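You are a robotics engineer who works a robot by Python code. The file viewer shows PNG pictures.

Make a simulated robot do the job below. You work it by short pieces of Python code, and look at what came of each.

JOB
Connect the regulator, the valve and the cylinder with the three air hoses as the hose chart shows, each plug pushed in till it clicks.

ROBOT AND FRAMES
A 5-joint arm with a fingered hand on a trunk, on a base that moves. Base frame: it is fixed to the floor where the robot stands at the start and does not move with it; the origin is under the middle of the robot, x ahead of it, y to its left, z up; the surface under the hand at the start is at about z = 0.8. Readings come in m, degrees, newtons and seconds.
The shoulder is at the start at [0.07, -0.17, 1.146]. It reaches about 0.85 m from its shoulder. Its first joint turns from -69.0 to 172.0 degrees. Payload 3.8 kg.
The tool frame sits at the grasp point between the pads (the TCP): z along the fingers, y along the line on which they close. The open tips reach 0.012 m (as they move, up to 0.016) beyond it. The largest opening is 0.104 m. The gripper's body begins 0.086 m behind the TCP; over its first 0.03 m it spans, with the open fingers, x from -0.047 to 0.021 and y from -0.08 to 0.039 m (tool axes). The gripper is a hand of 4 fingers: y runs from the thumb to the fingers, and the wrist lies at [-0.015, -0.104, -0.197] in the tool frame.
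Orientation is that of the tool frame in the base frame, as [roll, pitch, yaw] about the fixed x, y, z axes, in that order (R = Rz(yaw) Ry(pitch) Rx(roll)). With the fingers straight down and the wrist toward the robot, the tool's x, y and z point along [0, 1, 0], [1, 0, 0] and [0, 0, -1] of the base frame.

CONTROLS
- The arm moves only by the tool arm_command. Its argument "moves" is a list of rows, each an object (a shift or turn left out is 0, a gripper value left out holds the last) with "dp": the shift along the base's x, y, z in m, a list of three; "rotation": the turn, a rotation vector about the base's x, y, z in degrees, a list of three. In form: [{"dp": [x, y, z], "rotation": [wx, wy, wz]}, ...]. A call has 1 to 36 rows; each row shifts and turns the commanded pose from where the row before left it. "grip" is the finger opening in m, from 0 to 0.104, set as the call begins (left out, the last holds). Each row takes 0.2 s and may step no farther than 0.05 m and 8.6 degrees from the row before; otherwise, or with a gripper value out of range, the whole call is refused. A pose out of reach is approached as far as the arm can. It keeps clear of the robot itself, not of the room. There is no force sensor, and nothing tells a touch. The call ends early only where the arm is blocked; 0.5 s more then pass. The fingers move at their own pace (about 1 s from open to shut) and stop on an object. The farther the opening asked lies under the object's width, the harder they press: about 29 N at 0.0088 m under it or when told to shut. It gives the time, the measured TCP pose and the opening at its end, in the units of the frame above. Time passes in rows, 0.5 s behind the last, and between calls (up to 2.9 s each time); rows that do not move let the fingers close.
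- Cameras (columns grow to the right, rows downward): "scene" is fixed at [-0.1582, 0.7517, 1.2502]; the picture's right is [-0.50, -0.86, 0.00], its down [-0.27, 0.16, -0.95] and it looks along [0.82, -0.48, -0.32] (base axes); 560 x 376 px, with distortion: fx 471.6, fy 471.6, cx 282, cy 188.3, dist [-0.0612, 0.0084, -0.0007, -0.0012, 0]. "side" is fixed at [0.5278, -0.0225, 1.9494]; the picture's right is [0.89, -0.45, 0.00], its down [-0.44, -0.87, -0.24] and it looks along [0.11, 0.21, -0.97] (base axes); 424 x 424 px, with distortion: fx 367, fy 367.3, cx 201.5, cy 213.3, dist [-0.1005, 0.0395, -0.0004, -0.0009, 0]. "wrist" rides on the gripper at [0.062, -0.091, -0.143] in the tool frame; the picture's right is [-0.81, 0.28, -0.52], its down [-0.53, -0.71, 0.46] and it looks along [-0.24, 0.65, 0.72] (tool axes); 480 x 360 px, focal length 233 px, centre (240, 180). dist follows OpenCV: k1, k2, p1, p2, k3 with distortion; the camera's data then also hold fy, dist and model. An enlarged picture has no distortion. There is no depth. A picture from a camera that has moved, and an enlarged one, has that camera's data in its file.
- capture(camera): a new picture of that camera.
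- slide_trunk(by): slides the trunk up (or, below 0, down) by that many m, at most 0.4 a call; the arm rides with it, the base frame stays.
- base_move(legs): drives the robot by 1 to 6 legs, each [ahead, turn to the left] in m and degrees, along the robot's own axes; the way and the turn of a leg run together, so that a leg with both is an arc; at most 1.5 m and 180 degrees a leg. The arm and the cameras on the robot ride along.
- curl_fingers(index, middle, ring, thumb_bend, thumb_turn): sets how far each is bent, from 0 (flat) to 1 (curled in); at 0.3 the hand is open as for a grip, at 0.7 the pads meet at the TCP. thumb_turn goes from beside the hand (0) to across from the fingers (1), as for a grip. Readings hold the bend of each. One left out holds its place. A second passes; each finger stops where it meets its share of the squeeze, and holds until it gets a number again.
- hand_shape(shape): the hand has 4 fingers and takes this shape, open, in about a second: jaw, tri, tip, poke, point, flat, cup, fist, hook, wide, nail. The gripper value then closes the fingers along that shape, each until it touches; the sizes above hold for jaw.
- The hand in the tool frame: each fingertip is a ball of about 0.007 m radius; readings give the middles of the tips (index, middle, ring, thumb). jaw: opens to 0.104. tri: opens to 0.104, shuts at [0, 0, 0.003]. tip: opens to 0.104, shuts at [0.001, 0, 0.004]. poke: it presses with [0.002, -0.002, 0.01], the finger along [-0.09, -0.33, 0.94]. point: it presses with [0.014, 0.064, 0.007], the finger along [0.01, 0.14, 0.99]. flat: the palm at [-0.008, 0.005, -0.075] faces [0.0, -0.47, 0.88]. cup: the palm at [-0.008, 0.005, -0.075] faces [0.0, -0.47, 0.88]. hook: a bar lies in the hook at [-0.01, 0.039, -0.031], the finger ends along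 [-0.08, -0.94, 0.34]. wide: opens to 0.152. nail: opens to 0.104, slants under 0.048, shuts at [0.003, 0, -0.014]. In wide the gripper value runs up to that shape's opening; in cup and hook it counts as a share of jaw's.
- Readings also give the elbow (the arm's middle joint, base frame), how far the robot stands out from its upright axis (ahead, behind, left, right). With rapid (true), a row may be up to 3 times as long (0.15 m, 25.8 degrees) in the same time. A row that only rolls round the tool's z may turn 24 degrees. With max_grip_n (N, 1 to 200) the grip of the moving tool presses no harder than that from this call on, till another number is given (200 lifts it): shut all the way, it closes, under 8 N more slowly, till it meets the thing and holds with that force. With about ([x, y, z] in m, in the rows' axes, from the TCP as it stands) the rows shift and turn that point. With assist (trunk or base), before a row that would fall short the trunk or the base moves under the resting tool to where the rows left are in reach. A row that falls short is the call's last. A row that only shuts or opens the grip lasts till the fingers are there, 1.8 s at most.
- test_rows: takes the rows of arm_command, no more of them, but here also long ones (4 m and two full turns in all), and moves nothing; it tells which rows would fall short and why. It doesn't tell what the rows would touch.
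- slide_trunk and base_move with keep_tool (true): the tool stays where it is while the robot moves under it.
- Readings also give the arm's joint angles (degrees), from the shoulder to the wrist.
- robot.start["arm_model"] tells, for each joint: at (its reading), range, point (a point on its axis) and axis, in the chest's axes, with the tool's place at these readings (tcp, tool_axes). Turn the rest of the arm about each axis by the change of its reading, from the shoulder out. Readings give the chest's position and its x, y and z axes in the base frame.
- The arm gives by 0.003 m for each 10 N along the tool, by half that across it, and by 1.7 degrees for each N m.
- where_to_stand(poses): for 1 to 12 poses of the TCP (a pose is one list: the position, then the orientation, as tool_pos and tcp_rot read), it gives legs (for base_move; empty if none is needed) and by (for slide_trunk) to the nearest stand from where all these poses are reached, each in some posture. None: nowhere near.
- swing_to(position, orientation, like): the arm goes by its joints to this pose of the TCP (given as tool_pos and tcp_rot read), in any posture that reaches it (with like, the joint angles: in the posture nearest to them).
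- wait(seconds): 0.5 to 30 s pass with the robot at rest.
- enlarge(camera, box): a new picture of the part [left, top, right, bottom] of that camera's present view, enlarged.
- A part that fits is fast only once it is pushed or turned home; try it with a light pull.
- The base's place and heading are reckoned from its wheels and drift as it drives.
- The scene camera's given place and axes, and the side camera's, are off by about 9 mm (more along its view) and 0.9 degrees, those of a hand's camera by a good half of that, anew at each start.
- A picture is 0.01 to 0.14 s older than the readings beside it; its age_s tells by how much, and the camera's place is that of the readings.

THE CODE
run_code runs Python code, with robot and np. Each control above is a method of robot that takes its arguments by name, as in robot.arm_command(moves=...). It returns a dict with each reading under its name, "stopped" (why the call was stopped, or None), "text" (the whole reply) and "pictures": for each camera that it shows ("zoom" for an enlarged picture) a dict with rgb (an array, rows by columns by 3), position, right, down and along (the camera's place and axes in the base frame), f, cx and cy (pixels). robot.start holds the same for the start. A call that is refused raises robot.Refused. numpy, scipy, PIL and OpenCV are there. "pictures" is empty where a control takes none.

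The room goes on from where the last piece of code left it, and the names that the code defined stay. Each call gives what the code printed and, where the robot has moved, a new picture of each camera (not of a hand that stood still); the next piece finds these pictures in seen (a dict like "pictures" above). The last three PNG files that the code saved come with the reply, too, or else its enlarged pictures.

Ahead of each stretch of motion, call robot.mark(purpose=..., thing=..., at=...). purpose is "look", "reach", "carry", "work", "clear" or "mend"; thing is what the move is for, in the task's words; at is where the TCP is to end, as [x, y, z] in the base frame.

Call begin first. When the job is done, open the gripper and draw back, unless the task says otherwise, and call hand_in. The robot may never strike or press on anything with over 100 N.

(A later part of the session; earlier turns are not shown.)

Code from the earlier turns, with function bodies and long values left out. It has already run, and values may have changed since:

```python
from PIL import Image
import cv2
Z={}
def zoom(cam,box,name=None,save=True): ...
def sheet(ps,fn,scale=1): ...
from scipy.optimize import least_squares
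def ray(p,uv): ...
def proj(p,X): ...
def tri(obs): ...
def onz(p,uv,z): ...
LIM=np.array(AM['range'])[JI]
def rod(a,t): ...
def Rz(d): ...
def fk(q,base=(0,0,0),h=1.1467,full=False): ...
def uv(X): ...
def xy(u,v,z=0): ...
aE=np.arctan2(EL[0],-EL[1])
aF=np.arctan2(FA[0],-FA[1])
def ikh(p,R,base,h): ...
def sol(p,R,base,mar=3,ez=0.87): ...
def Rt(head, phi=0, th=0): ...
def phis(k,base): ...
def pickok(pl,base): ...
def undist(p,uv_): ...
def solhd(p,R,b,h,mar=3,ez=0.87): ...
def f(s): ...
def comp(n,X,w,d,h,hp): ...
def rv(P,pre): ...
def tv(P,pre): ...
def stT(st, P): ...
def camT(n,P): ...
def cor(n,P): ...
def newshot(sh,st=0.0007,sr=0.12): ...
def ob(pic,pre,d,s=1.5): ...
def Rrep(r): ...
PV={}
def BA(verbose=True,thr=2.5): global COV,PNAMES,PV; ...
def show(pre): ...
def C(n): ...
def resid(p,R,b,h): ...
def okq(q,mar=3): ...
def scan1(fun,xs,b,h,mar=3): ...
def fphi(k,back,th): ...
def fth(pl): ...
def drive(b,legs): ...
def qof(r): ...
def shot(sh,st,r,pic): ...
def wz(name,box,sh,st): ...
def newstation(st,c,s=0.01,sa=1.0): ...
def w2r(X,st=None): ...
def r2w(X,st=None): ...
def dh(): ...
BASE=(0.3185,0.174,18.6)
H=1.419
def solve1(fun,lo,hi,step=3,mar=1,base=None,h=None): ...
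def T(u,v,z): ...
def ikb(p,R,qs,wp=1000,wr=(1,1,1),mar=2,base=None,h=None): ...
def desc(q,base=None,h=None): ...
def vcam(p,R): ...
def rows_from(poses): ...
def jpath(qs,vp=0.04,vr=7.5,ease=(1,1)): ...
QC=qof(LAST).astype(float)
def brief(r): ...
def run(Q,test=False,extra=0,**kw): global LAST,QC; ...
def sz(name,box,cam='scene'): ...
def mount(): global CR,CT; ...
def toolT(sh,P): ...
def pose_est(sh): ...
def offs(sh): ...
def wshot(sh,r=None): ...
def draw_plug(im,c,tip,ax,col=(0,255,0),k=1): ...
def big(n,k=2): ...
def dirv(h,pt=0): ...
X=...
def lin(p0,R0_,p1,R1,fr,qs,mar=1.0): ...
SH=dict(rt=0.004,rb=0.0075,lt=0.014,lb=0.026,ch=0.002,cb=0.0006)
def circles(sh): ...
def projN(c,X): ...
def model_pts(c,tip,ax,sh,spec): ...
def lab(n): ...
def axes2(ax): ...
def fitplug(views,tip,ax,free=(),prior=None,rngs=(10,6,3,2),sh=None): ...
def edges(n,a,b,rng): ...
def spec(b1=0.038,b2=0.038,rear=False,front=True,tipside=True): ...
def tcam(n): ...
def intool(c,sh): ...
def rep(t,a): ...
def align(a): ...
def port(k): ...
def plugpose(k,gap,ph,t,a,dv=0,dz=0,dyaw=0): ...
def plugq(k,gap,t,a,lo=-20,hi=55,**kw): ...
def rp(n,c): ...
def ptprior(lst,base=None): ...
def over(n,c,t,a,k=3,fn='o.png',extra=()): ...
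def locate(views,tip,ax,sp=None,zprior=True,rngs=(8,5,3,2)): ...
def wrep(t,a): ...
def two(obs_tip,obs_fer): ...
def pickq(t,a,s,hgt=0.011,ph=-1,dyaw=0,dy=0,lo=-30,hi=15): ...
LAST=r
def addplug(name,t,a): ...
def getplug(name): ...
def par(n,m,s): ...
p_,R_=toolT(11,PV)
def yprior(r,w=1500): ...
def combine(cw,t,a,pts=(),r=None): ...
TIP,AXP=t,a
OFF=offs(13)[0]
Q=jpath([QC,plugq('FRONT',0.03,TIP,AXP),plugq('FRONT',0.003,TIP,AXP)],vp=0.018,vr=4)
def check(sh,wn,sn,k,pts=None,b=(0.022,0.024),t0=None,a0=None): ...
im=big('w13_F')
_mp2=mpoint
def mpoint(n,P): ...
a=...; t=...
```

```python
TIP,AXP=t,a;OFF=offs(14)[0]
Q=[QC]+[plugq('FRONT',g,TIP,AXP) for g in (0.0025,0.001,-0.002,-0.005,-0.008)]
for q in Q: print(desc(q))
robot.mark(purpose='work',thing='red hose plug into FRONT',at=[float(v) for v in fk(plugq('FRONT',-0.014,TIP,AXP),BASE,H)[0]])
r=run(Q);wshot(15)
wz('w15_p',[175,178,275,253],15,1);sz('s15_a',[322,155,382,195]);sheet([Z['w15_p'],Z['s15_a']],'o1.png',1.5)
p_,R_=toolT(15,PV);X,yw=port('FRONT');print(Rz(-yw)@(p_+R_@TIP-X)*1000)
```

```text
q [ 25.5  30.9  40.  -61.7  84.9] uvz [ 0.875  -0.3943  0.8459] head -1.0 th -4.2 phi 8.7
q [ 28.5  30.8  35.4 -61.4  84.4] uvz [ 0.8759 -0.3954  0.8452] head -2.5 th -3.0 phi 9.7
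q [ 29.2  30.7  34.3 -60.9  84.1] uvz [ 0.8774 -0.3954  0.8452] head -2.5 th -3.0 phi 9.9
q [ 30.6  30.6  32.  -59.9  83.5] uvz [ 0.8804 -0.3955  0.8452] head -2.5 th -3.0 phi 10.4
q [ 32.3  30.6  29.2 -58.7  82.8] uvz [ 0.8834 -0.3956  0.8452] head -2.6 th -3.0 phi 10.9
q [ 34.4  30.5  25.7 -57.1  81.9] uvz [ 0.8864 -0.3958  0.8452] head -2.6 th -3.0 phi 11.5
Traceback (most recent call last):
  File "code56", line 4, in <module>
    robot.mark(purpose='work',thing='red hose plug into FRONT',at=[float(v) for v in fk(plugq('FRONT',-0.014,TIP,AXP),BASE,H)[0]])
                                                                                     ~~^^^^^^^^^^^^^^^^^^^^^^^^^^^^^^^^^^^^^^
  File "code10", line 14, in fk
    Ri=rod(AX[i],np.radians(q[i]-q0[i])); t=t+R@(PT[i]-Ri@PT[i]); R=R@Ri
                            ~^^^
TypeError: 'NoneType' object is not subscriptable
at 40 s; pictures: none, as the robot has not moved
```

```python
for h in (1.419,1.40,1.385,1.37,1.35):
    for g in (0.0034,-0.018):
        s=solve1(lambda ph:plugpose('FRONT',g,ph,TIP,AXP),-10,30,step=1,h=h);print(h,g,[desc(x[1],h=h) for x in s])
    pc,Rc=fk(QC,BASE,H);print('    keep:',desc(ikb(pc,Rc,QC,h=h),h=h))
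```

```text
1.419 0.0034 ['q [ 28.1  30.8  36.  -61.7  84.6] uvz [ 0.875  -0.3954  0.8452] head -2.5 th -3.1 phi 9.6']
1.419 -0.018 []
    keep: q [ 25.5  30.9  40.  -61.7  84.9] uvz [ 0.875  -0.3943  0.8459] head -1.0 th -4.2 phi 8.7
1.4 0.0034 ['q [ 24.7  31.7  45.  -67.6  85.8] uvz [ 0.875  -0.3953  0.8452] head -2.4 th -3.1 phi 8.1']
1.4 -0.018 ['q [ 33.7  30.9  31.1 -61.8  82. ] uvz [ 0.8965 -0.3955  0.8452] head -2.6 th -3.0 phi 10.9']
    keep: q [ 23.3  31.8  47.1 -67.3  85.6] uvz [ 0.8752 -0.3943  0.8458] head -1.2 th -3.8 phi 7.6
1.385 0.0034 ['q [ 22.9  32.4  50.5 -71.4  86.3] uvz [ 0.875  -0.3952  0.8453] head -2.4 th -3.2 phi 7.1']
1.385 -0.018 ['q [ 30.4  31.5  39.6 -67.2  83.1] uvz [ 0.8964 -0.3954  0.8452] head -2.5 th -3.1 phi 9.5']
    keep: q [ 22.1  32.5  51.8 -71.2  86. ] uvz [ 0.8752 -0.3942  0.8457] head -1.3 th -3.5 phi 6.8
1.37 0.0034 ['q [ 21.6  33.1  55.2 -74.9  86.7] uvz [ 0.875  -0.3951  0.8453] head -2.3 th -3.2 phi 6.1']
1.37 -0.018 ['q [ 28.3  32.2  45.7 -71.3  83.8] uvz [ 0.8964 -0.3953  0.8452] head -2.4 th -3.1 phi 8.4']
    keep: q [ 21.2  33.2  55.9 -74.7  86.2] uvz [ 0.8753 -0.3942  0.8457] head -1.4 th -3.2 phi 6.0
1.35 0.0034 ['q [ 20.3  34.1  60.7 -79.1  87.1] uvz [ 0.875  -0.3951  0.8453] head -2.2 th -3.3 phi 4.9']
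1.35 -0.018 ['q [ 26.5  33.1  52.2 -76.1  84.3] uvz [ 0.8964 -0.3952  0.8453] head -2.4 th -3.2 phi 7.2']
    keep: q [ 20.5  34.1  60.6 -79.2  86.2] uvz [ 0.8754 -0.3941  0.8456] head -1.6 th -2.8 phi 5.0
at 40 s; pictures: none, as the robot has not moved
```

```python
robot.mark(purpose='work',thing='red hose plug into FRONT',at=[float(v) for v in plugpose('FRONT',-0.014,8,TIP,AXP)[0]])
pc,Rc=fk(QC,BASE,H)
r=robot.slide_trunk(by=-0.04,keep_tool=True);LAST=r;brief(r);print(r['text'][-300:])
H=r['chest position'][2];QC=ikb(pc,Rc,QC);print(desc(QC));print(desc(qof(r)))
wshot(15)
wz('w15_p',[175,178,275,253],15,1);sz('s15_a',[322,155,382,195]);wz('w15_b',[70,100,270,255],15,1)
t,a=check(15,'w15_p','s15_a','FRONT')
def marks(n,names,fn='o3.png',k=2):
    im=big(n,k)
    for m in names:
        p=proj(C(n),mpoint(m,PV));print(m,p.round(1));cv2.drawMarker(im,tuple(((p+.5)*k).astype(int).tolist()),(0,255,255),cv2.MARKER_CROSS,14,1)
    Image.fromarray(im).save(fn)
marks('w15_b',['cyl:F:'+k for k in('tfl','tfr','tbl','tbr')])
```

```text
t 40.5 stopped None pos [0.9417, -0.1847, 0.8443] rot [-171.6, -3.9, 12.0] open 0.0088 q [ 24.9  31.2  42.8 -64.2  85. ] chest [0.3173, 0.1756, 1.4093] [-0.863, 0.077]
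   tips [[0.0091, 0.0101, 0.0042], [-0.0088, 0.0118, 0.0044], [-0.0251, -0.0045, -0.0657], [-0.0007, -0.0137, 0.0028]] [0.67, 0.67, 1.0, 0.66, 1.0]
pproached as far as the arm can: row 1
trunk travel left (down, up): [-0.863, 0.077]
robot x, y, heading: [0.3209, 0.172, 18.6]
stands out: [0.554, 0.272, 0.309, 0.597]
chest position: [0.3173, 0.1756, 1.4093]
chest axes: [[0.9478, 0.3189, -0.0002], [-0.3189, 0.9478, 0.0005], [0.0003, -0.0004, 1.0]]
q [ 24.3  31.4  43.8 -64.7  85.3] uvz [ 0.8751 -0.3943  0.8458] head -1.1 th -4.0 phi 8.1
q [ 24.9  31.2  42.8 -64.2  85. ] uvz [ 0.8764 -0.3934  0.8446] head -1.0 th -3.9 phi 8.4
median res px 0.2
tip in tool mm [29.26 -1.64  7.  ] axis [ 0.9965 -0.034   0.0758] yaw -2.0 pitch(z) 4.3 at x=0: [ 0.   -0.64  4.77]
tip rel. port (in, left, up) mm [-2.   1.4 -0.9] axis yaw 1.5 pitch -0.2
overlay origin 30.5 49.5 scale 2.2246941045606228
overlay origin 164.66666666666666 111.0 scale 4.39882697947214
cyl:F:tfl [310.3 336.7]
cyl:F:tfr [400.  135.1]
cyl:F:tbl [ 59.6 213.7]
cyl:F:tbr [214.6  23.4]
at 41 s; pictures: scene, wrist, side, o1.png, o2.png, o3.png
```

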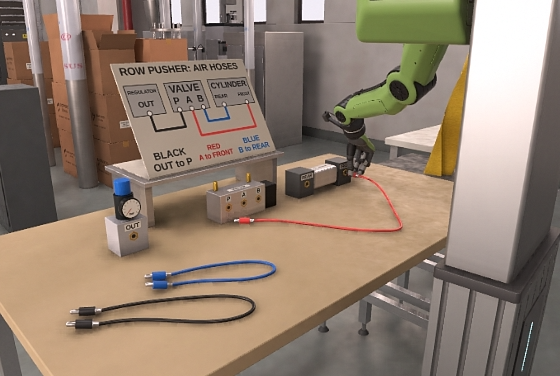

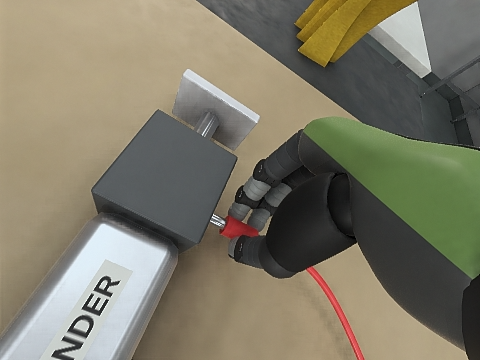

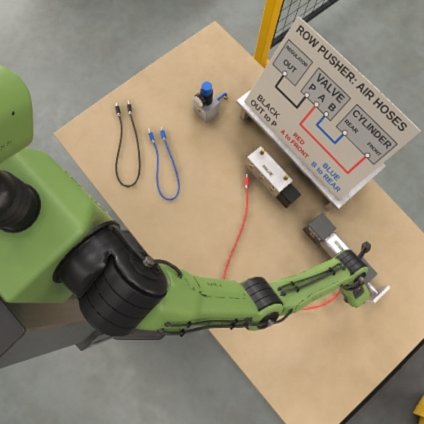

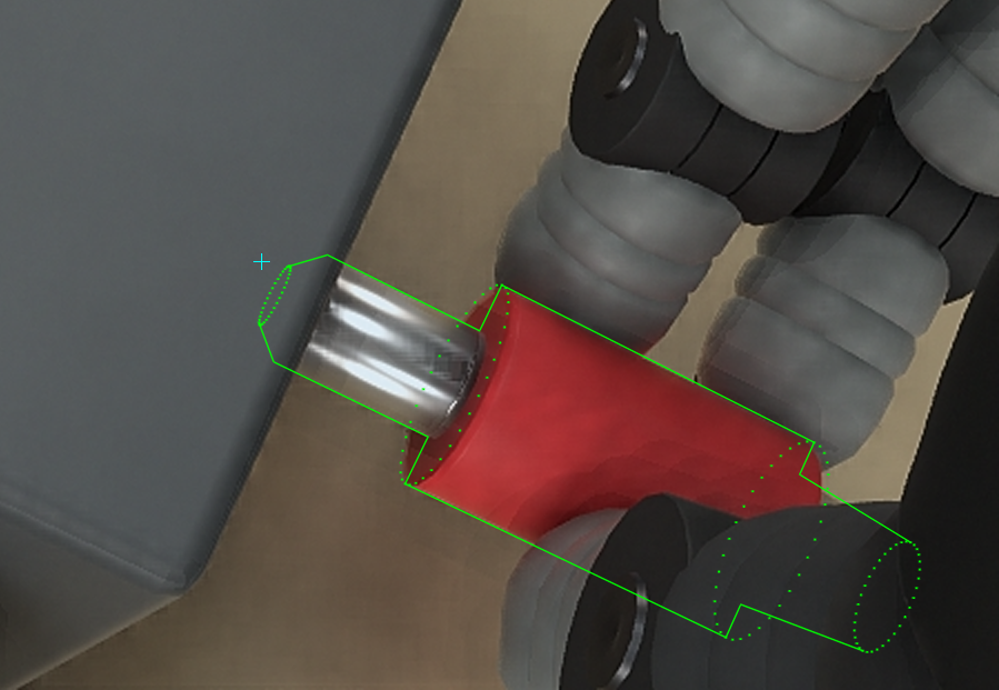

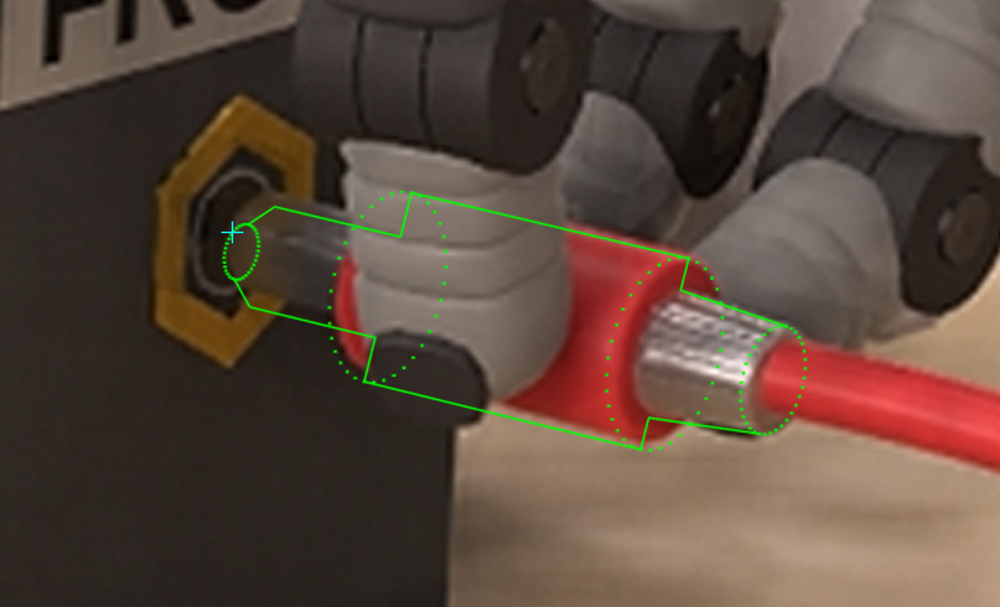

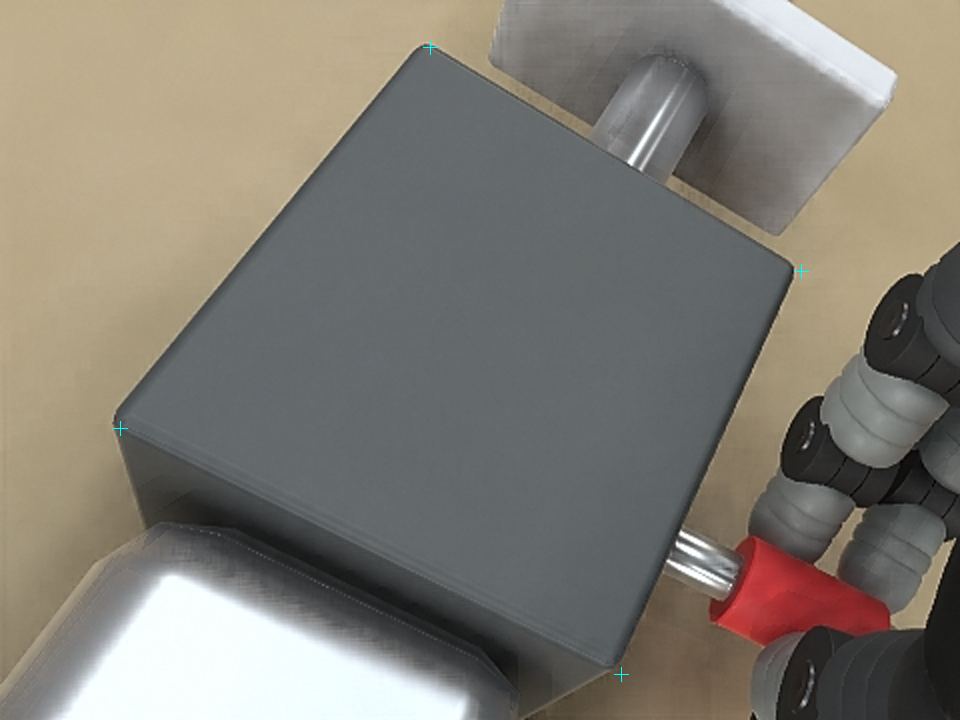

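```python
ob('w15_b','cyl:F:',dict(tfl=(307.5,333),tfr=(397,134),tbl=(57,211.5),tbr=(211.5,21.5)),1.5);BA(False)
t,a=check(15,'w15_p','s15_a','FRONT',pts=[(0.05,(164.67+778/4.399,111+377/4.399),1.2),(0.04,(164.67+673/4.399,111+348/4.399),1.5)])
TIP,AXP=t,a
QC=qof(LAST).astype(float);OFF=offs(15)[0];print(OFF)
for g in (0.001,-0.008,-0.014,-0.018):
    s=solve1(lambda ph:plugpose('FRONT',g,ph,TIP,AXP,dyaw=1.2),-10,30,step=0.5);print(g,[desc(x[1]) for x in s])
```

```text
median res px 0.19
tip in tool mm [29.3  -1.73  6.9 ] axis [ 0.9966 -0.0348  0.0747] yaw -2.0 pitch(z) 4.3 at x=0: [ 0.   -0.71  4.7 ]
res [-0.1  0.1 -0.2  0.   0.  -0.1 -0.2 -0.6  0.3  0.4  0.3]
tip in tool mm [29.26 -1.7   6.95] axis [ 0.9965 -0.035   0.0759] yaw -2.0 pitch(z) 4.4 at x=0: [ 0.   -0.67  4.72]
tip rel. port (in, left, up) mm [-2.8  1.7 -0.5] axis yaw 1.5 pitch -0.2
overlay origin 26.0 46.0 scale 2.202643171806167
overlay origin 164.66666666666666 111.0 scale 4.373177842565598
[-0.0011  0.0008  0.    ]
0.001 ['q [ 25.6  31.2  41.6 -63.7  85. ] uvz [ 0.8781 -0.3952  0.845 ] head -1.4 th -4.0 phi 8.5']
-0.008 ['q [ 29.3  30.9  36.1 -61.5  83.4] uvz [ 0.8871 -0.3952  0.845 ] head -1.4 th -4.0 phi 9.6']
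-0.014 ['q [ 32.2  30.7  31.4 -59.5  82.2] uvz [ 0.8931 -0.3953  0.845 ] head -1.5 th -3.9 phi 10.5']
-0.018 ['q [ 34.7  30.6  27.3 -57.6  81.2] uvz [ 0.8971 -0.3954  0.8449] head -1.5 th -3.9 phi 11.2']
at 41 s; pictures: fit.png, o1.png, o2.png
```

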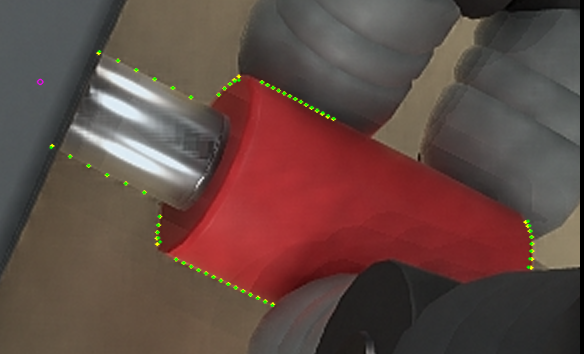

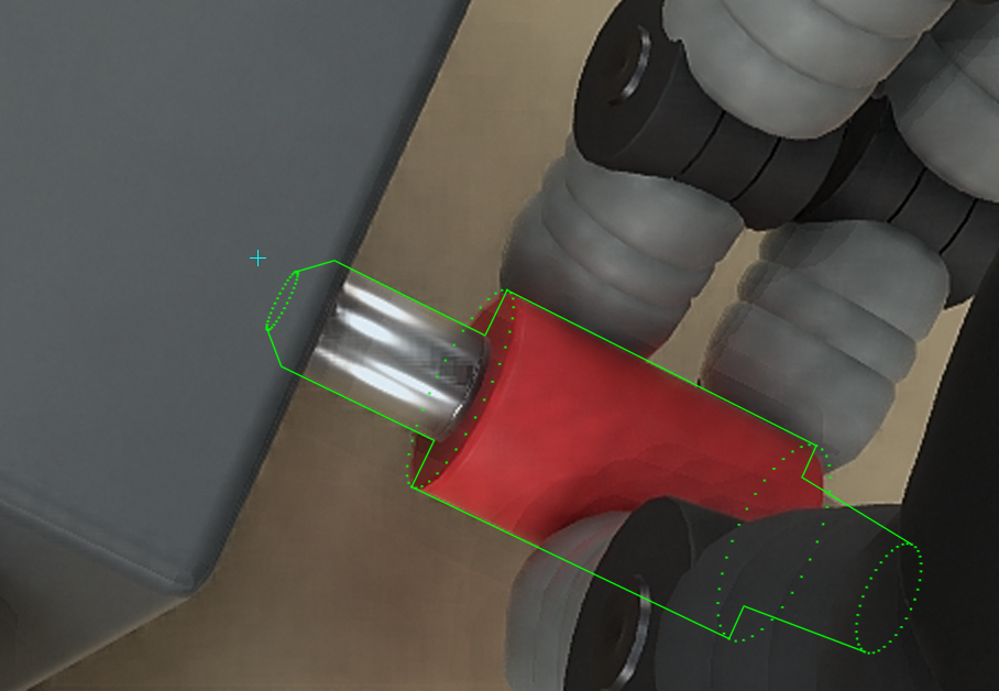

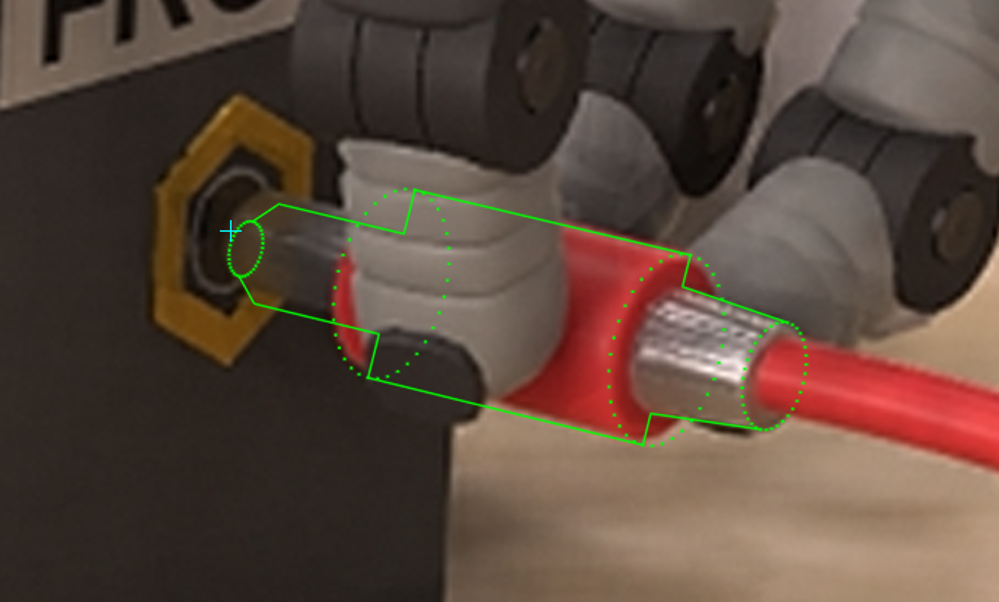

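```python
def insQ(k,gs,lo=-20,hi=50,**kw): return [QC]+[solve1(lambda ph:plugpose(k,g,ph,TIP,AXP,**kw),lo,hi,step=1)[0][1] for g in gs]
def relport(sh,k,t=None):
    p_,R_=toolT(sh,PV);X,yw=port(k);return (Rz(-yw)@(p_+R_@(TIP if t is None else t)-X)*1000).round(1)
Q=insQ('FRONT',(0.002,0.0005,-0.002,-0.005,-0.008),dyaw=1.2,dz=-0.0003)
r=run(Q);wshot(16)
wz('w16_p',[175,178,275,253],16,1);sz('s16_a',[322,155,382,195]);sheet([Z['w16_p'],Z['s16_a']],'o1.png',1.5)
print(relport(16,'FRONT'))
```

```text
t 42.0 stopped None pos [0.9497, -0.1861, 0.8448] rot [-170.3, -3.6, 11.5] open 0.0087 q [ 29.4  30.9  35.7 -61.5  83.4] chest [0.3166, 0.1764, 1.4093] [-0.863, 0.077]
   tips [[0.0091, 0.0101, 0.0042], [-0.0088, 0.0118, 0.0044], [-0.0251, -0.0045, -0.0657], [-0.0007, -0.0137, 0.0028]] [0.67, 0.67, 1.0, 0.66, 1.0]
   aim [ 0.9538 -0.186   0.8447] q [ 29.3  30.9  35.9 -61.4  83.4] err mm [-4.1 -0.1  0.1] rot err [ 0.   0.4 -0.2]
[ 5.5 -1.3 -0.3]
at 42 s; pictures: scene, wrist, side, o1.png
```

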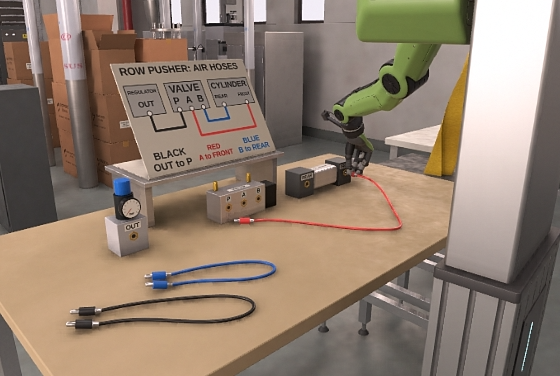

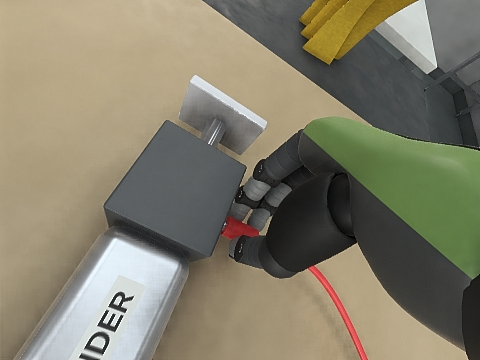

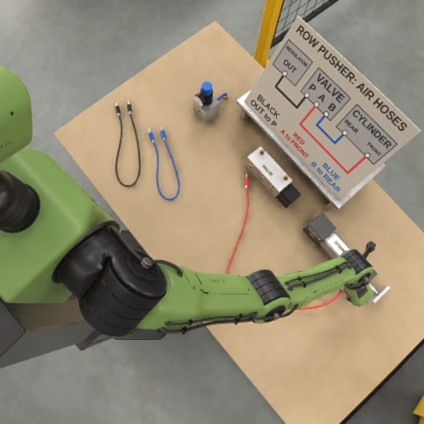

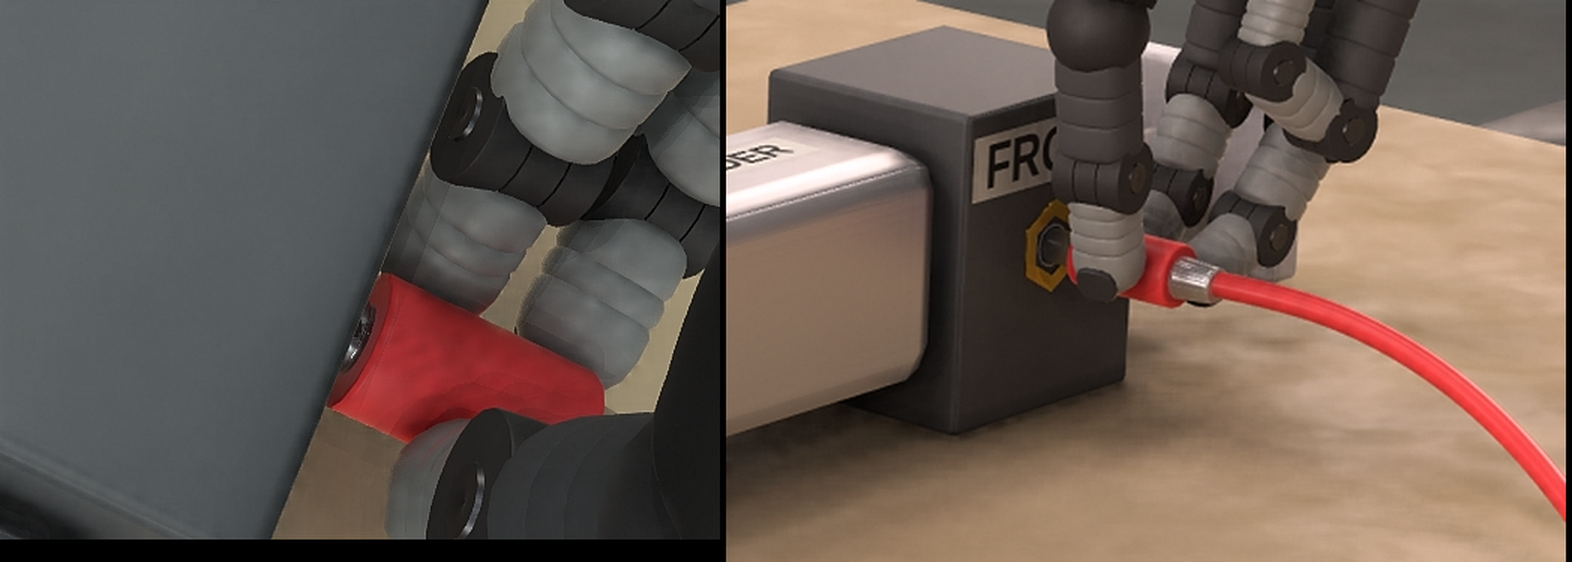

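```python
Q=insQ('FRONT',(-0.0105,-0.013,-0.015,-0.0165),dyaw=1.2,dz=-0.0003,dv=0.0004)
r=run(Q,extra=1);wshot(17)
wz('w17_p',[185,185,285,260],17,1);sz('s17_a',[322,155,382,195]);sheet([Z['w17_p'],Z['s17_a']],'o1.png',1.5)
print(relport(17,'FRONT'))
wz('w17_b',[90,115,290,270],17,1);marks('w17_b',['cyl:F:'+k for k in('tfl','tfr','tbl','tbr')])
```

```text
t 43.3 stopped None pos [0.9549, -0.1846, 0.8436] rot [-169.2, -3.5, 11.5] open 0.0086 q [ 33.   30.7  29.5 -58.7  81.7] chest [0.3147, 0.175, 1.4098] [-0.863, 0.077]
   tips [[0.0091, 0.0101, 0.0042], [-0.0088, 0.0118, 0.0044], [-0.0251, -0.0045, -0.0657], [-0.0015, -0.0138, 0.0034]] [0.68, 0.67, 1.0, 0.66, 1.0]
   aim [ 0.962  -0.1838  0.8446] q [ 33.7  30.6  28.9 -58.4  81.6] err mm [-7.1 -0.8 -1. ] rot err [-0.2  0.4 -0.1]
[10.  -1.5 -0.7]
cyl:F:tfl [301.3 343.1]
cyl:F:tfr [385.2 130.9]
cyl:F:tbl [ 57.1 227.3]
cyl:F:tbr [201.1  21.6]
at 43 s; pictures: scene, wrist, side, o1.png, o3.png
```

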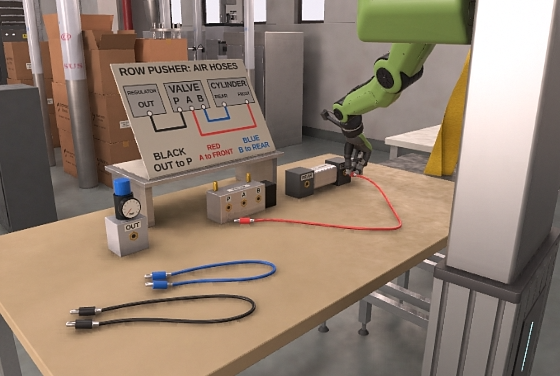

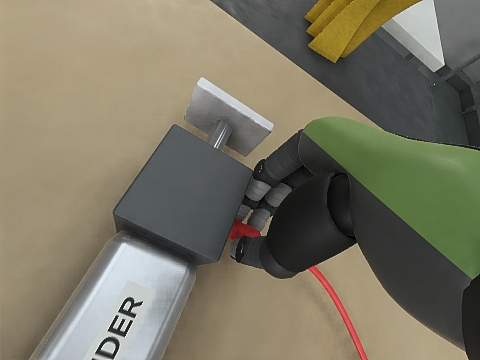

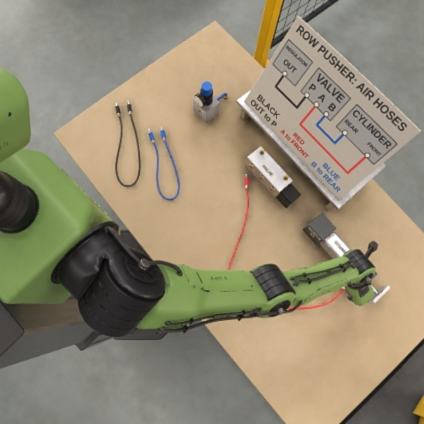

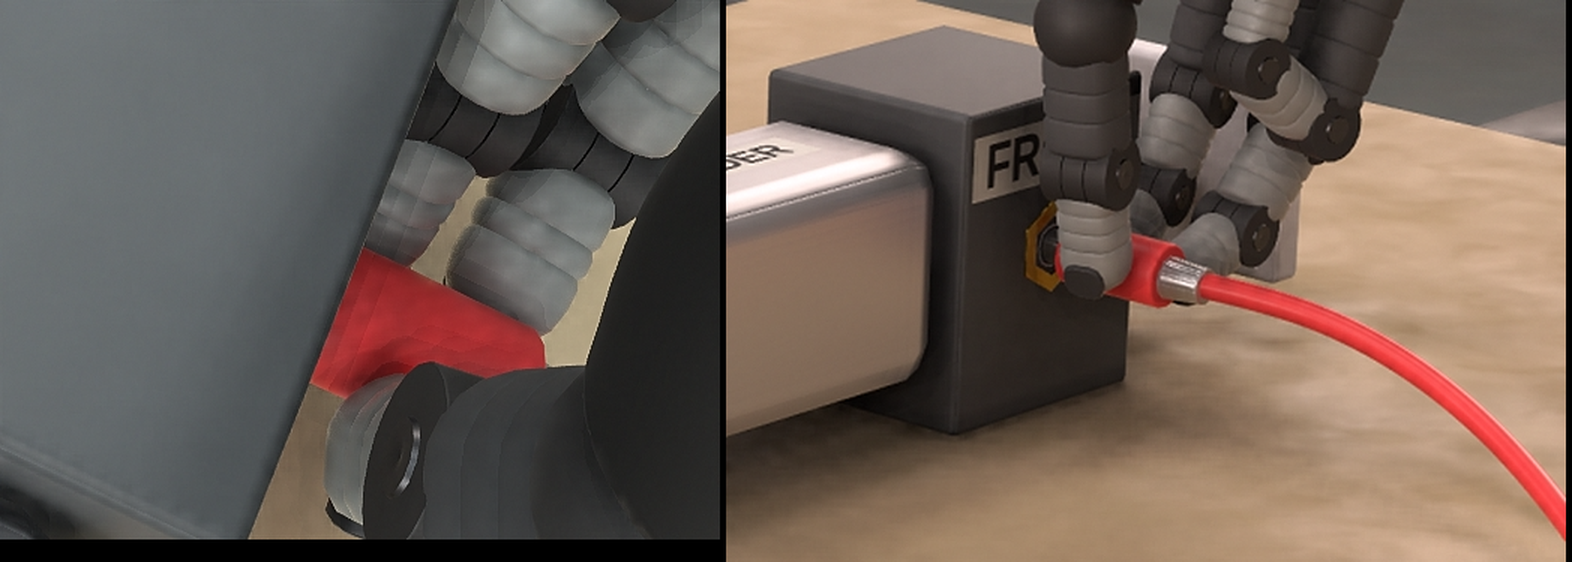

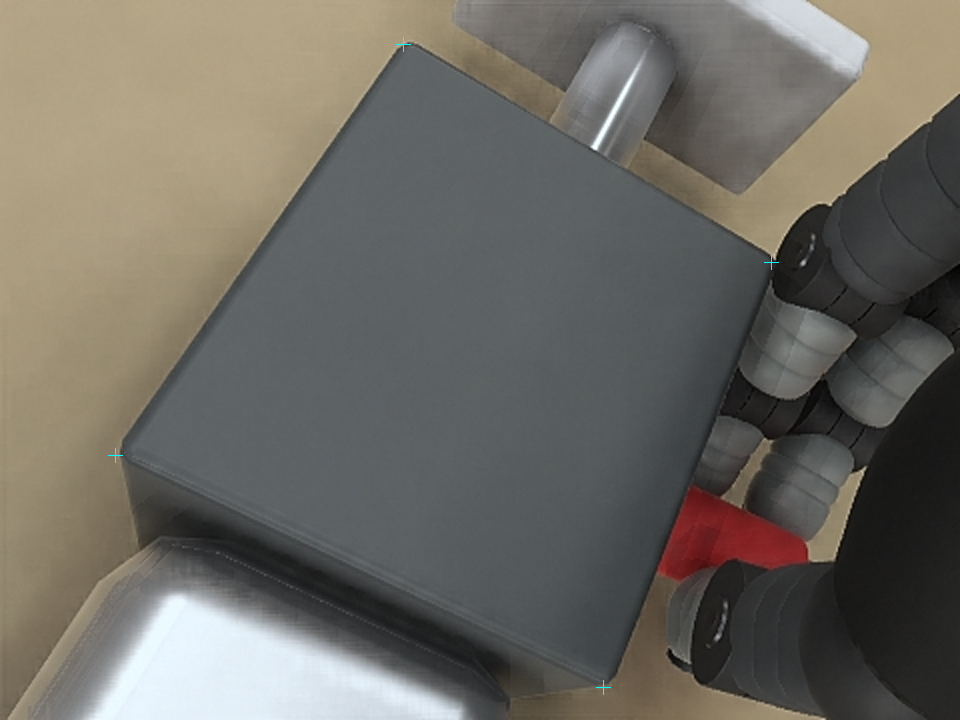

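```python
ob('w17_b','cyl:F:',dict(tfl=(305,342),tfr=(386,130),tbl=(60.5,225),tbr=(204,20)),1.5);BA(False)
print(relport(17,'FRONT'),LAST['chest axes'],LAST['robot x, y, heading'])
sz('s17_b',[334,163,370,187])
X,yw=port('FRONT');axw=dirv(yw)
def depthscan(n,k,px,s):
    X,yw=port(k);axw=dirv(yw);c=C(n)
    o=least_squares(lambda d:proj(c,X+axw*(d[0]*1e-3-s))-np.array(px),[10.]);return o.x[0].round(1),o.fun.round(1)
over('s17_b',C('s17_b'),X+axw*0.010,axw,k=2,fn='o1.png');Image.fromarray(big('s17_b')).save('o2.png')
sz('t17',[325,255,395,325],'side');Image.fromarray(big('t17')).save('o3.png')
```

```text
[10.3 -0.9 -0.9] [[0.9479, 0.3185, 0.0017], [-0.3185, 0.9479, 0.0], [-0.0016, -0.0005, 1.0]] [0.3208, 0.172, 18.6]
overlay origin 54.0 51.5 scale 2.735978112175103
at 43 s; pictures: o1.png, o2.png, o3.png
```

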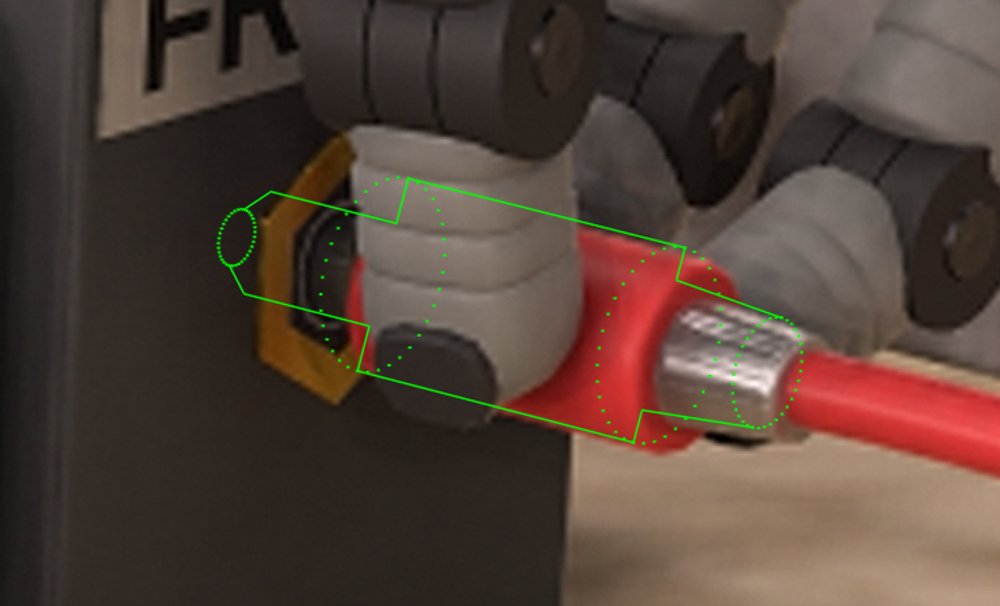

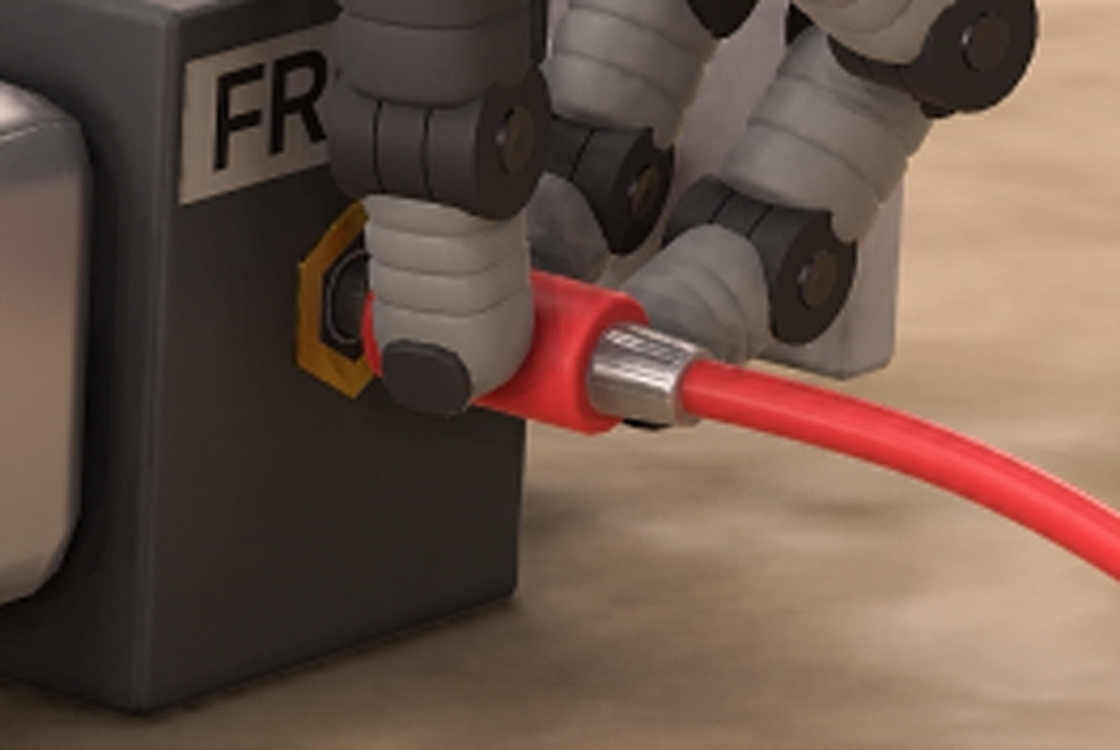

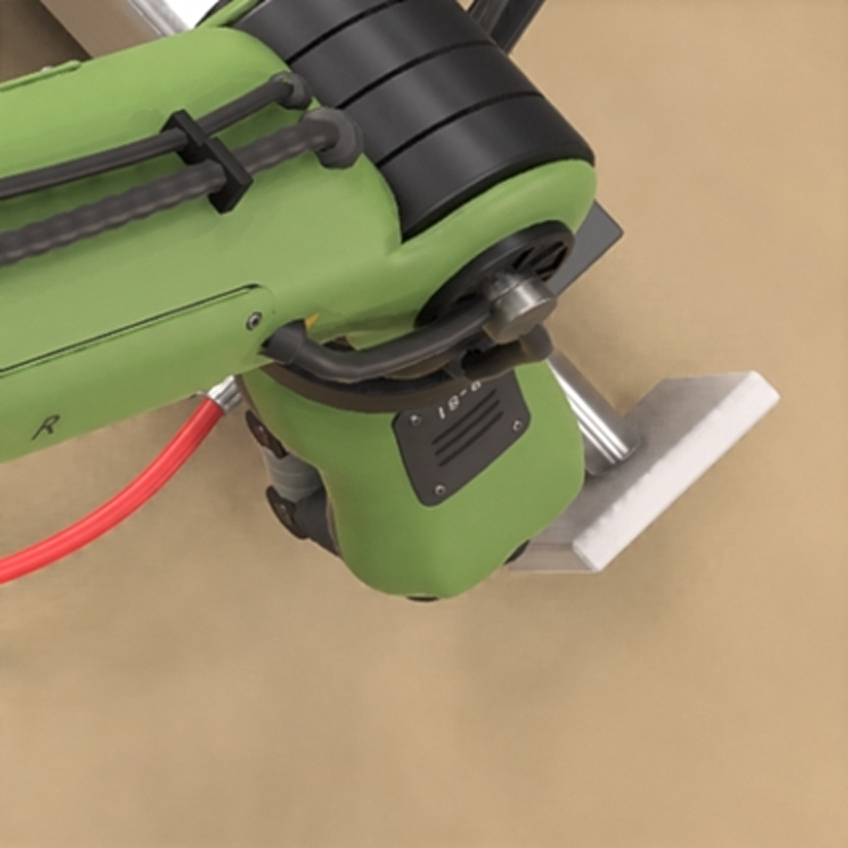

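```python
def okq(q,mar=3): return np.all(q>LIM[:,0]+np.array([mar,mar,8,mar,mar])) and np.all(q<LIM[:,1]-mar)
print(np.degrees(aE-aF))
for g in (-0.019,-0.021,-0.023,-0.025,-0.027):
    s=solve1(lambda ph:plugpose('FRONT',g,ph,TIP,AXP,dyaw=1.2,dv=0.001),5,25,step=0.25);print(g,[desc(x[1]) for x in s])
pc,Rc=fk(QC,BASE,H);ax=dirv(port('FRONT')[1]-dh())
for d in (0.004,0.008,0.012,0.016): print(d,desc(ikb(pc+ax*d,Rc,QC)))
print(robot.test_rows(moves=[dict(dp=[float(v) for v in ax*0.003])]*5)['text'])
```

```text
10.981662952650298
-0.019 ['q [ 35.1  30.5  26.7 -57.4  81.1] uvz [ 0.8982 -0.3945  0.845 ] head -1.6 th -3.9 phi 11.4']
-0.021 ['q [ 36.8  30.5  23.8 -56.1  80.4] uvz [ 0.9002 -0.3945  0.8449] head -1.6 th -3.9 phi 11.9']
-0.023 ['q [ 39.3  30.5  19.4 -54.   79.3] uvz [ 0.9022 -0.3946  0.8449] head -1.6 th -3.8 phi 12.6']
-0.025 []
-0.027 []
0.004 q [ 35.3  30.5  26.2 -56.7  81. ] uvz [ 0.8997 -0.3949  0.8447] head -1.4 th -4.3 phi 11.4
0.008 q [ 36.9  30.5  23.4 -54.9  80.4] uvz [ 0.9035 -0.3949  0.8448] head -1.2 th -4.7 phi 11.7
0.012 q [ 38.3  30.4  20.9 -53.   79.9] uvz [ 0.9074 -0.3948  0.8449] head -1.1 th -5.4 phi 12.0
0.016 q [ 39.4  30.4  18.9 -51.2  79.6] uvz [ 0.9112 -0.3947  0.8451] head -0.8 th -6.1 phi 12.2
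would fall short: row 3 (row 3: the arm is stretched; short by 0.005 m and 0.0 degrees; no clear posture reaches the last pose from here; with assist the robot looks for a place from which the rows are in reach)
fingertips at the last pose, as now bent (base frame): [[0.986, -0.186, 0.84], [0.969, -0.19, 0.839], [0.948, -0.193, 0.908], [0.97, -0.165, 0.845]]
at 43 s; pictures: scene, wrist, side
```

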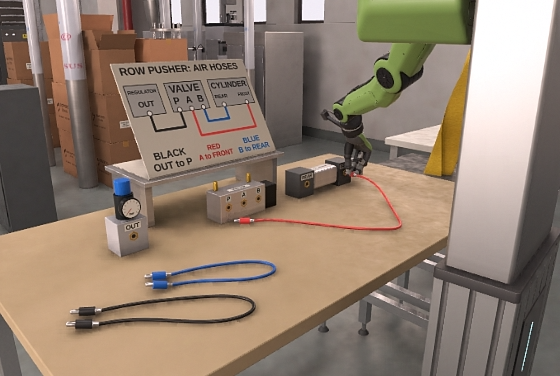

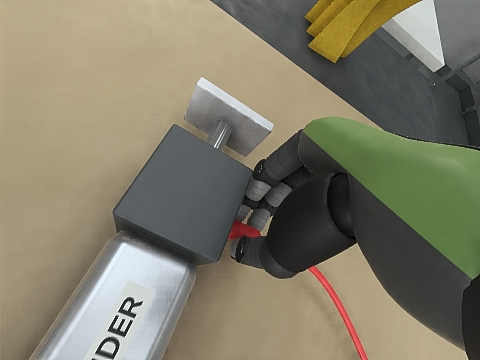

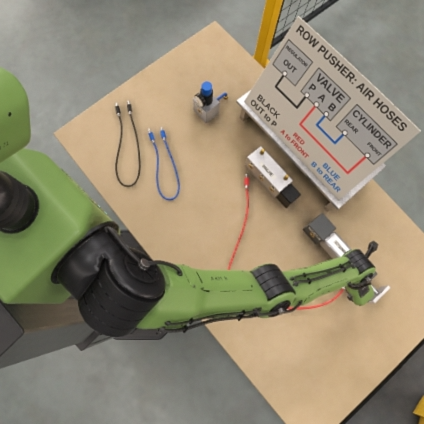

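```python
lat=dirv(port('FRONT')[1]-dh()+90)
Q=[QC,QC]+[ikb(pc+ax*d+lat*0.0008*min(1,d/0.004)+[0,0,0.0007*min(1,d/0.004)],rod(lat,-np.radians(d*230))@Rc,QC) for d in (0.002,0.004,0.006,0.008)]
for q in Q: print(desc(q))
r=run(Q,extra=1,grip=0.0,max_grip_n=24);wshot(18);print(r['chest axes'])
wz('w18_p',[185,185,285,260],18,1);sz('s18_b',[334,163,370,187]);sheet([Z['w18_p'],Z['s18_b']],'o1.png',1.5)
print(relport(18,'FRONT'));over('s18_b',C('s18_b'),X+axw*0.014,axw,k=2,fn='o2.png')
```

```text
q [ 33.7  30.6  28.9 -58.4  81.6] uvz [ 0.8958 -0.395   0.8446] head -1.5 th -3.9 phi 10.9
q [ 33.7  30.6  28.9 -58.4  81.6] uvz [ 0.8958 -0.395   0.8446] head -1.5 th -3.9 phi 10.9
q [ 33.7  30.6  29.  -58.   81.8] uvz [ 0.8978 -0.3945  0.845 ] head -1.5 th -4.4 phi 10.9
q [ 33.8  30.5  29.  -57.7  82. ] uvz [ 0.8998 -0.3941  0.8453] head -1.5 th -4.8 phi 10.9
q [ 34.   30.5  28.5 -57.   82.1] uvz [ 0.9018 -0.3941  0.8453] head -1.5 th -5.3 phi 10.9
q [ 34.2  30.4  28.1 -56.4  82.3] uvz [ 0.9038 -0.3941  0.8453] head -1.5 th -5.7 phi 11.0
t 44.8 stopped None pos [0.9612, -0.1819, 0.8441] rot [-169.2, -5.1, 11.4] open 0.0072 q [ 33.6  30.5  28.6 -57.   82.3] chest [0.3142, 0.1748, 1.4098] [-0.863, 0.077]
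   tips [[0.0057, 0.0096, 0.0039], [-0.0093, 0.0102, 0.003], [-0.0251, -0.0045, -0.0657], [-0.0015, -0.0123, 0.003]] [0.68, 0.68, 1.0, 0.66, 1.0]
   aim [ 0.9696 -0.1812  0.8453] q [ 34.2  30.4  28.1 -56.4  82.3] err mm [-8.4 -0.7 -1.2] rot err [-0.3  0.6 -0.2]
[[0.9479, 0.3187, 0.0021], [-0.3187, 0.9479, 0.0], [-0.002, -0.0007, 1.0]]
[17.  -0.5  0.1]
overlay origin 39.0 48.0 scale 2.7434842249657065
at 45 s; pictures: scene, wrist, side, o1.png, o2.png
```

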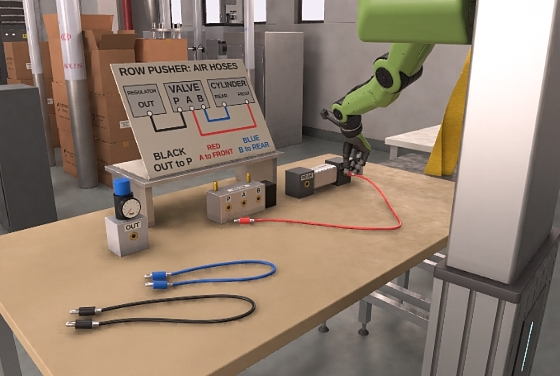

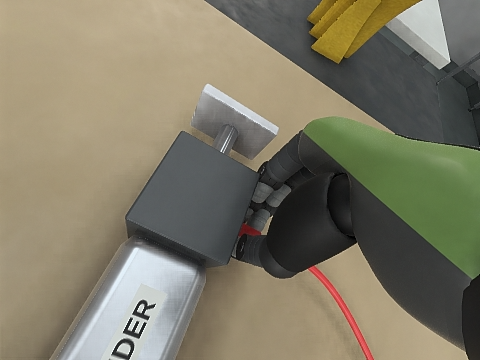

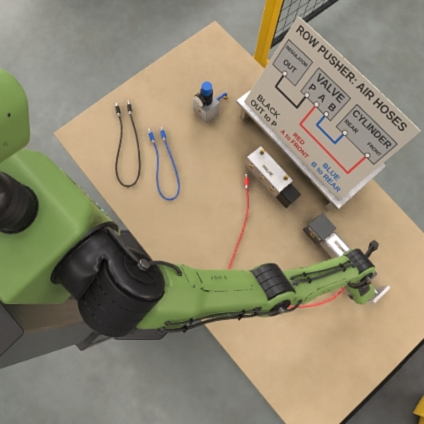

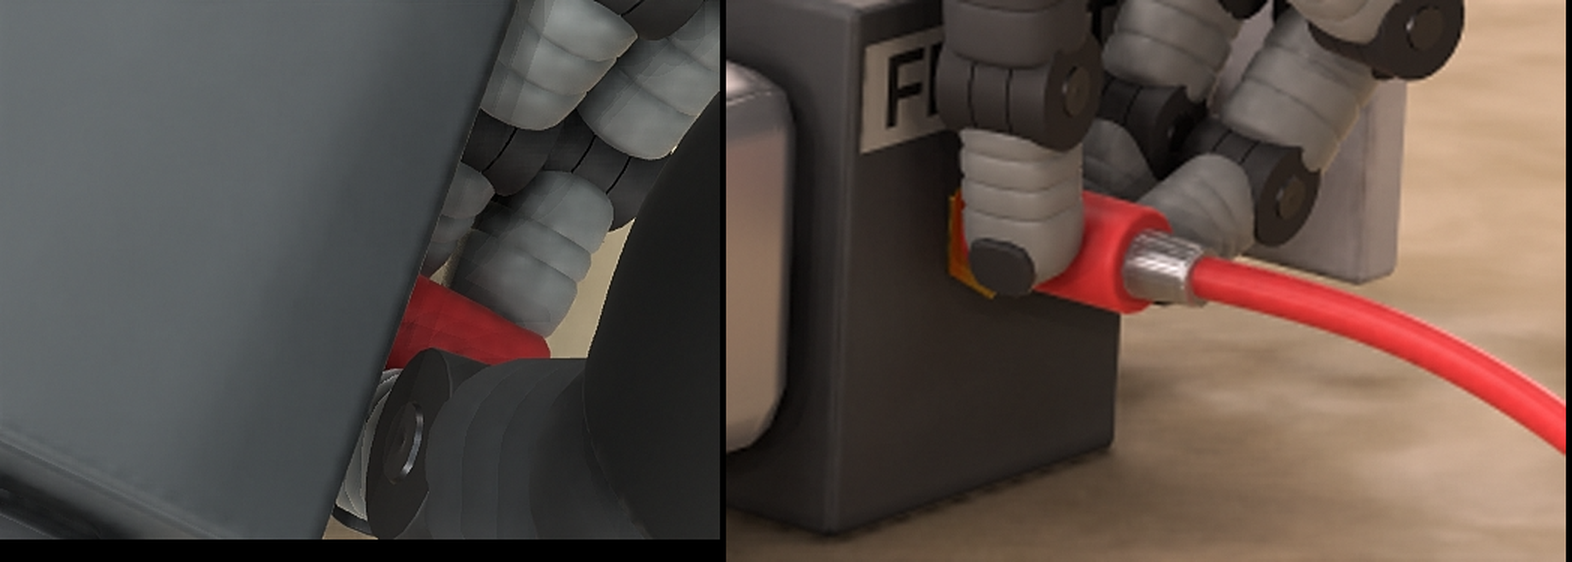

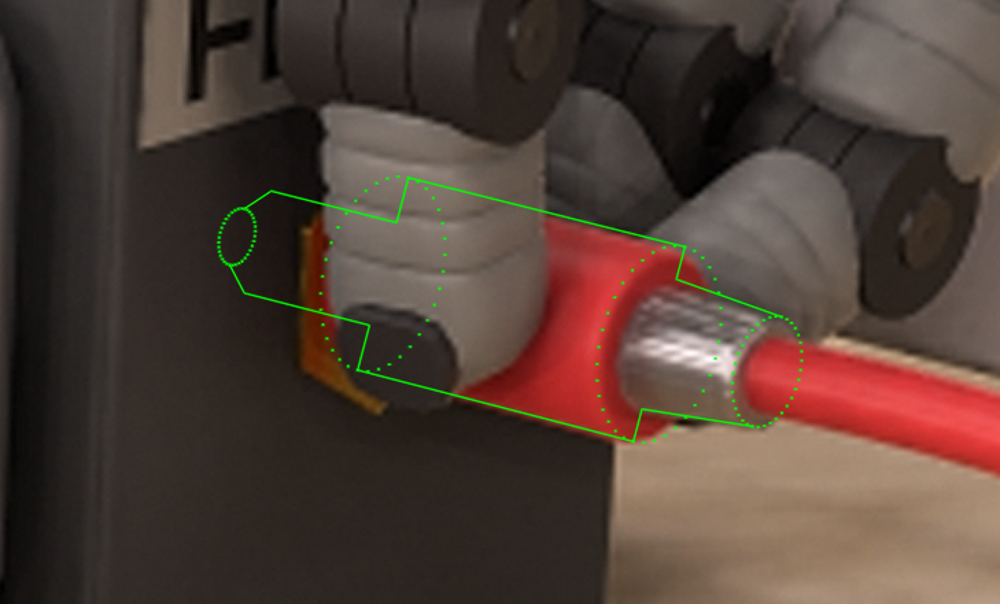

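```python
pc,Rc=fk(QC,BASE,H)
Q=[QC]+[ikb(pc-ax*d,Rc,QC) for d in (0.004,0.008,0.011,0.013)]
r=run(Q,grip=0.0,max_grip_n=14);wshot(19);print(r['chest axes'])
sz('s19_b',[334,163,370,187]);print(relport(19,'FRONT'));over('s19_b',C('s19_b'),X+axw*0.014,axw,k=2,fn='o2.png')
```

```text
t 46.0 stopped None pos [0.9584, -0.1826, 0.8464] rot [-170.4, -5.3, 11.2] open 0.0072 q [ 29.1  30.8  36.4 -60.7  84.6] chest [0.3173, 0.1755, 1.4098] [-0.863, 0.077]
   tips [[0.0104, 0.0108, 0.0044], [-0.007, 0.0103, 0.0029], [-0.0251, -0.0045, -0.0657], [0.0017, -0.0141, 0.0029]] [0.67, 0.68, 1.0, 0.66, 1.0]
   aim [ 0.9571 -0.1841  0.8452] q [ 29.1  30.8  36.4 -60.8  84.4] err mm [1.3 1.5 1.2] rot err [ 0.  -0.2 -0.1]
[[0.9475, 0.3198, -0.0006], [-0.3198, 0.9475, 0.0007], [0.0008, -0.0004, 1.0]]
[12.8  1.1  0.4]
overlay origin 39.0 48.0 scale 2.7434842249657065
at 46 s; pictures: scene, wrist, side, o2.png
```

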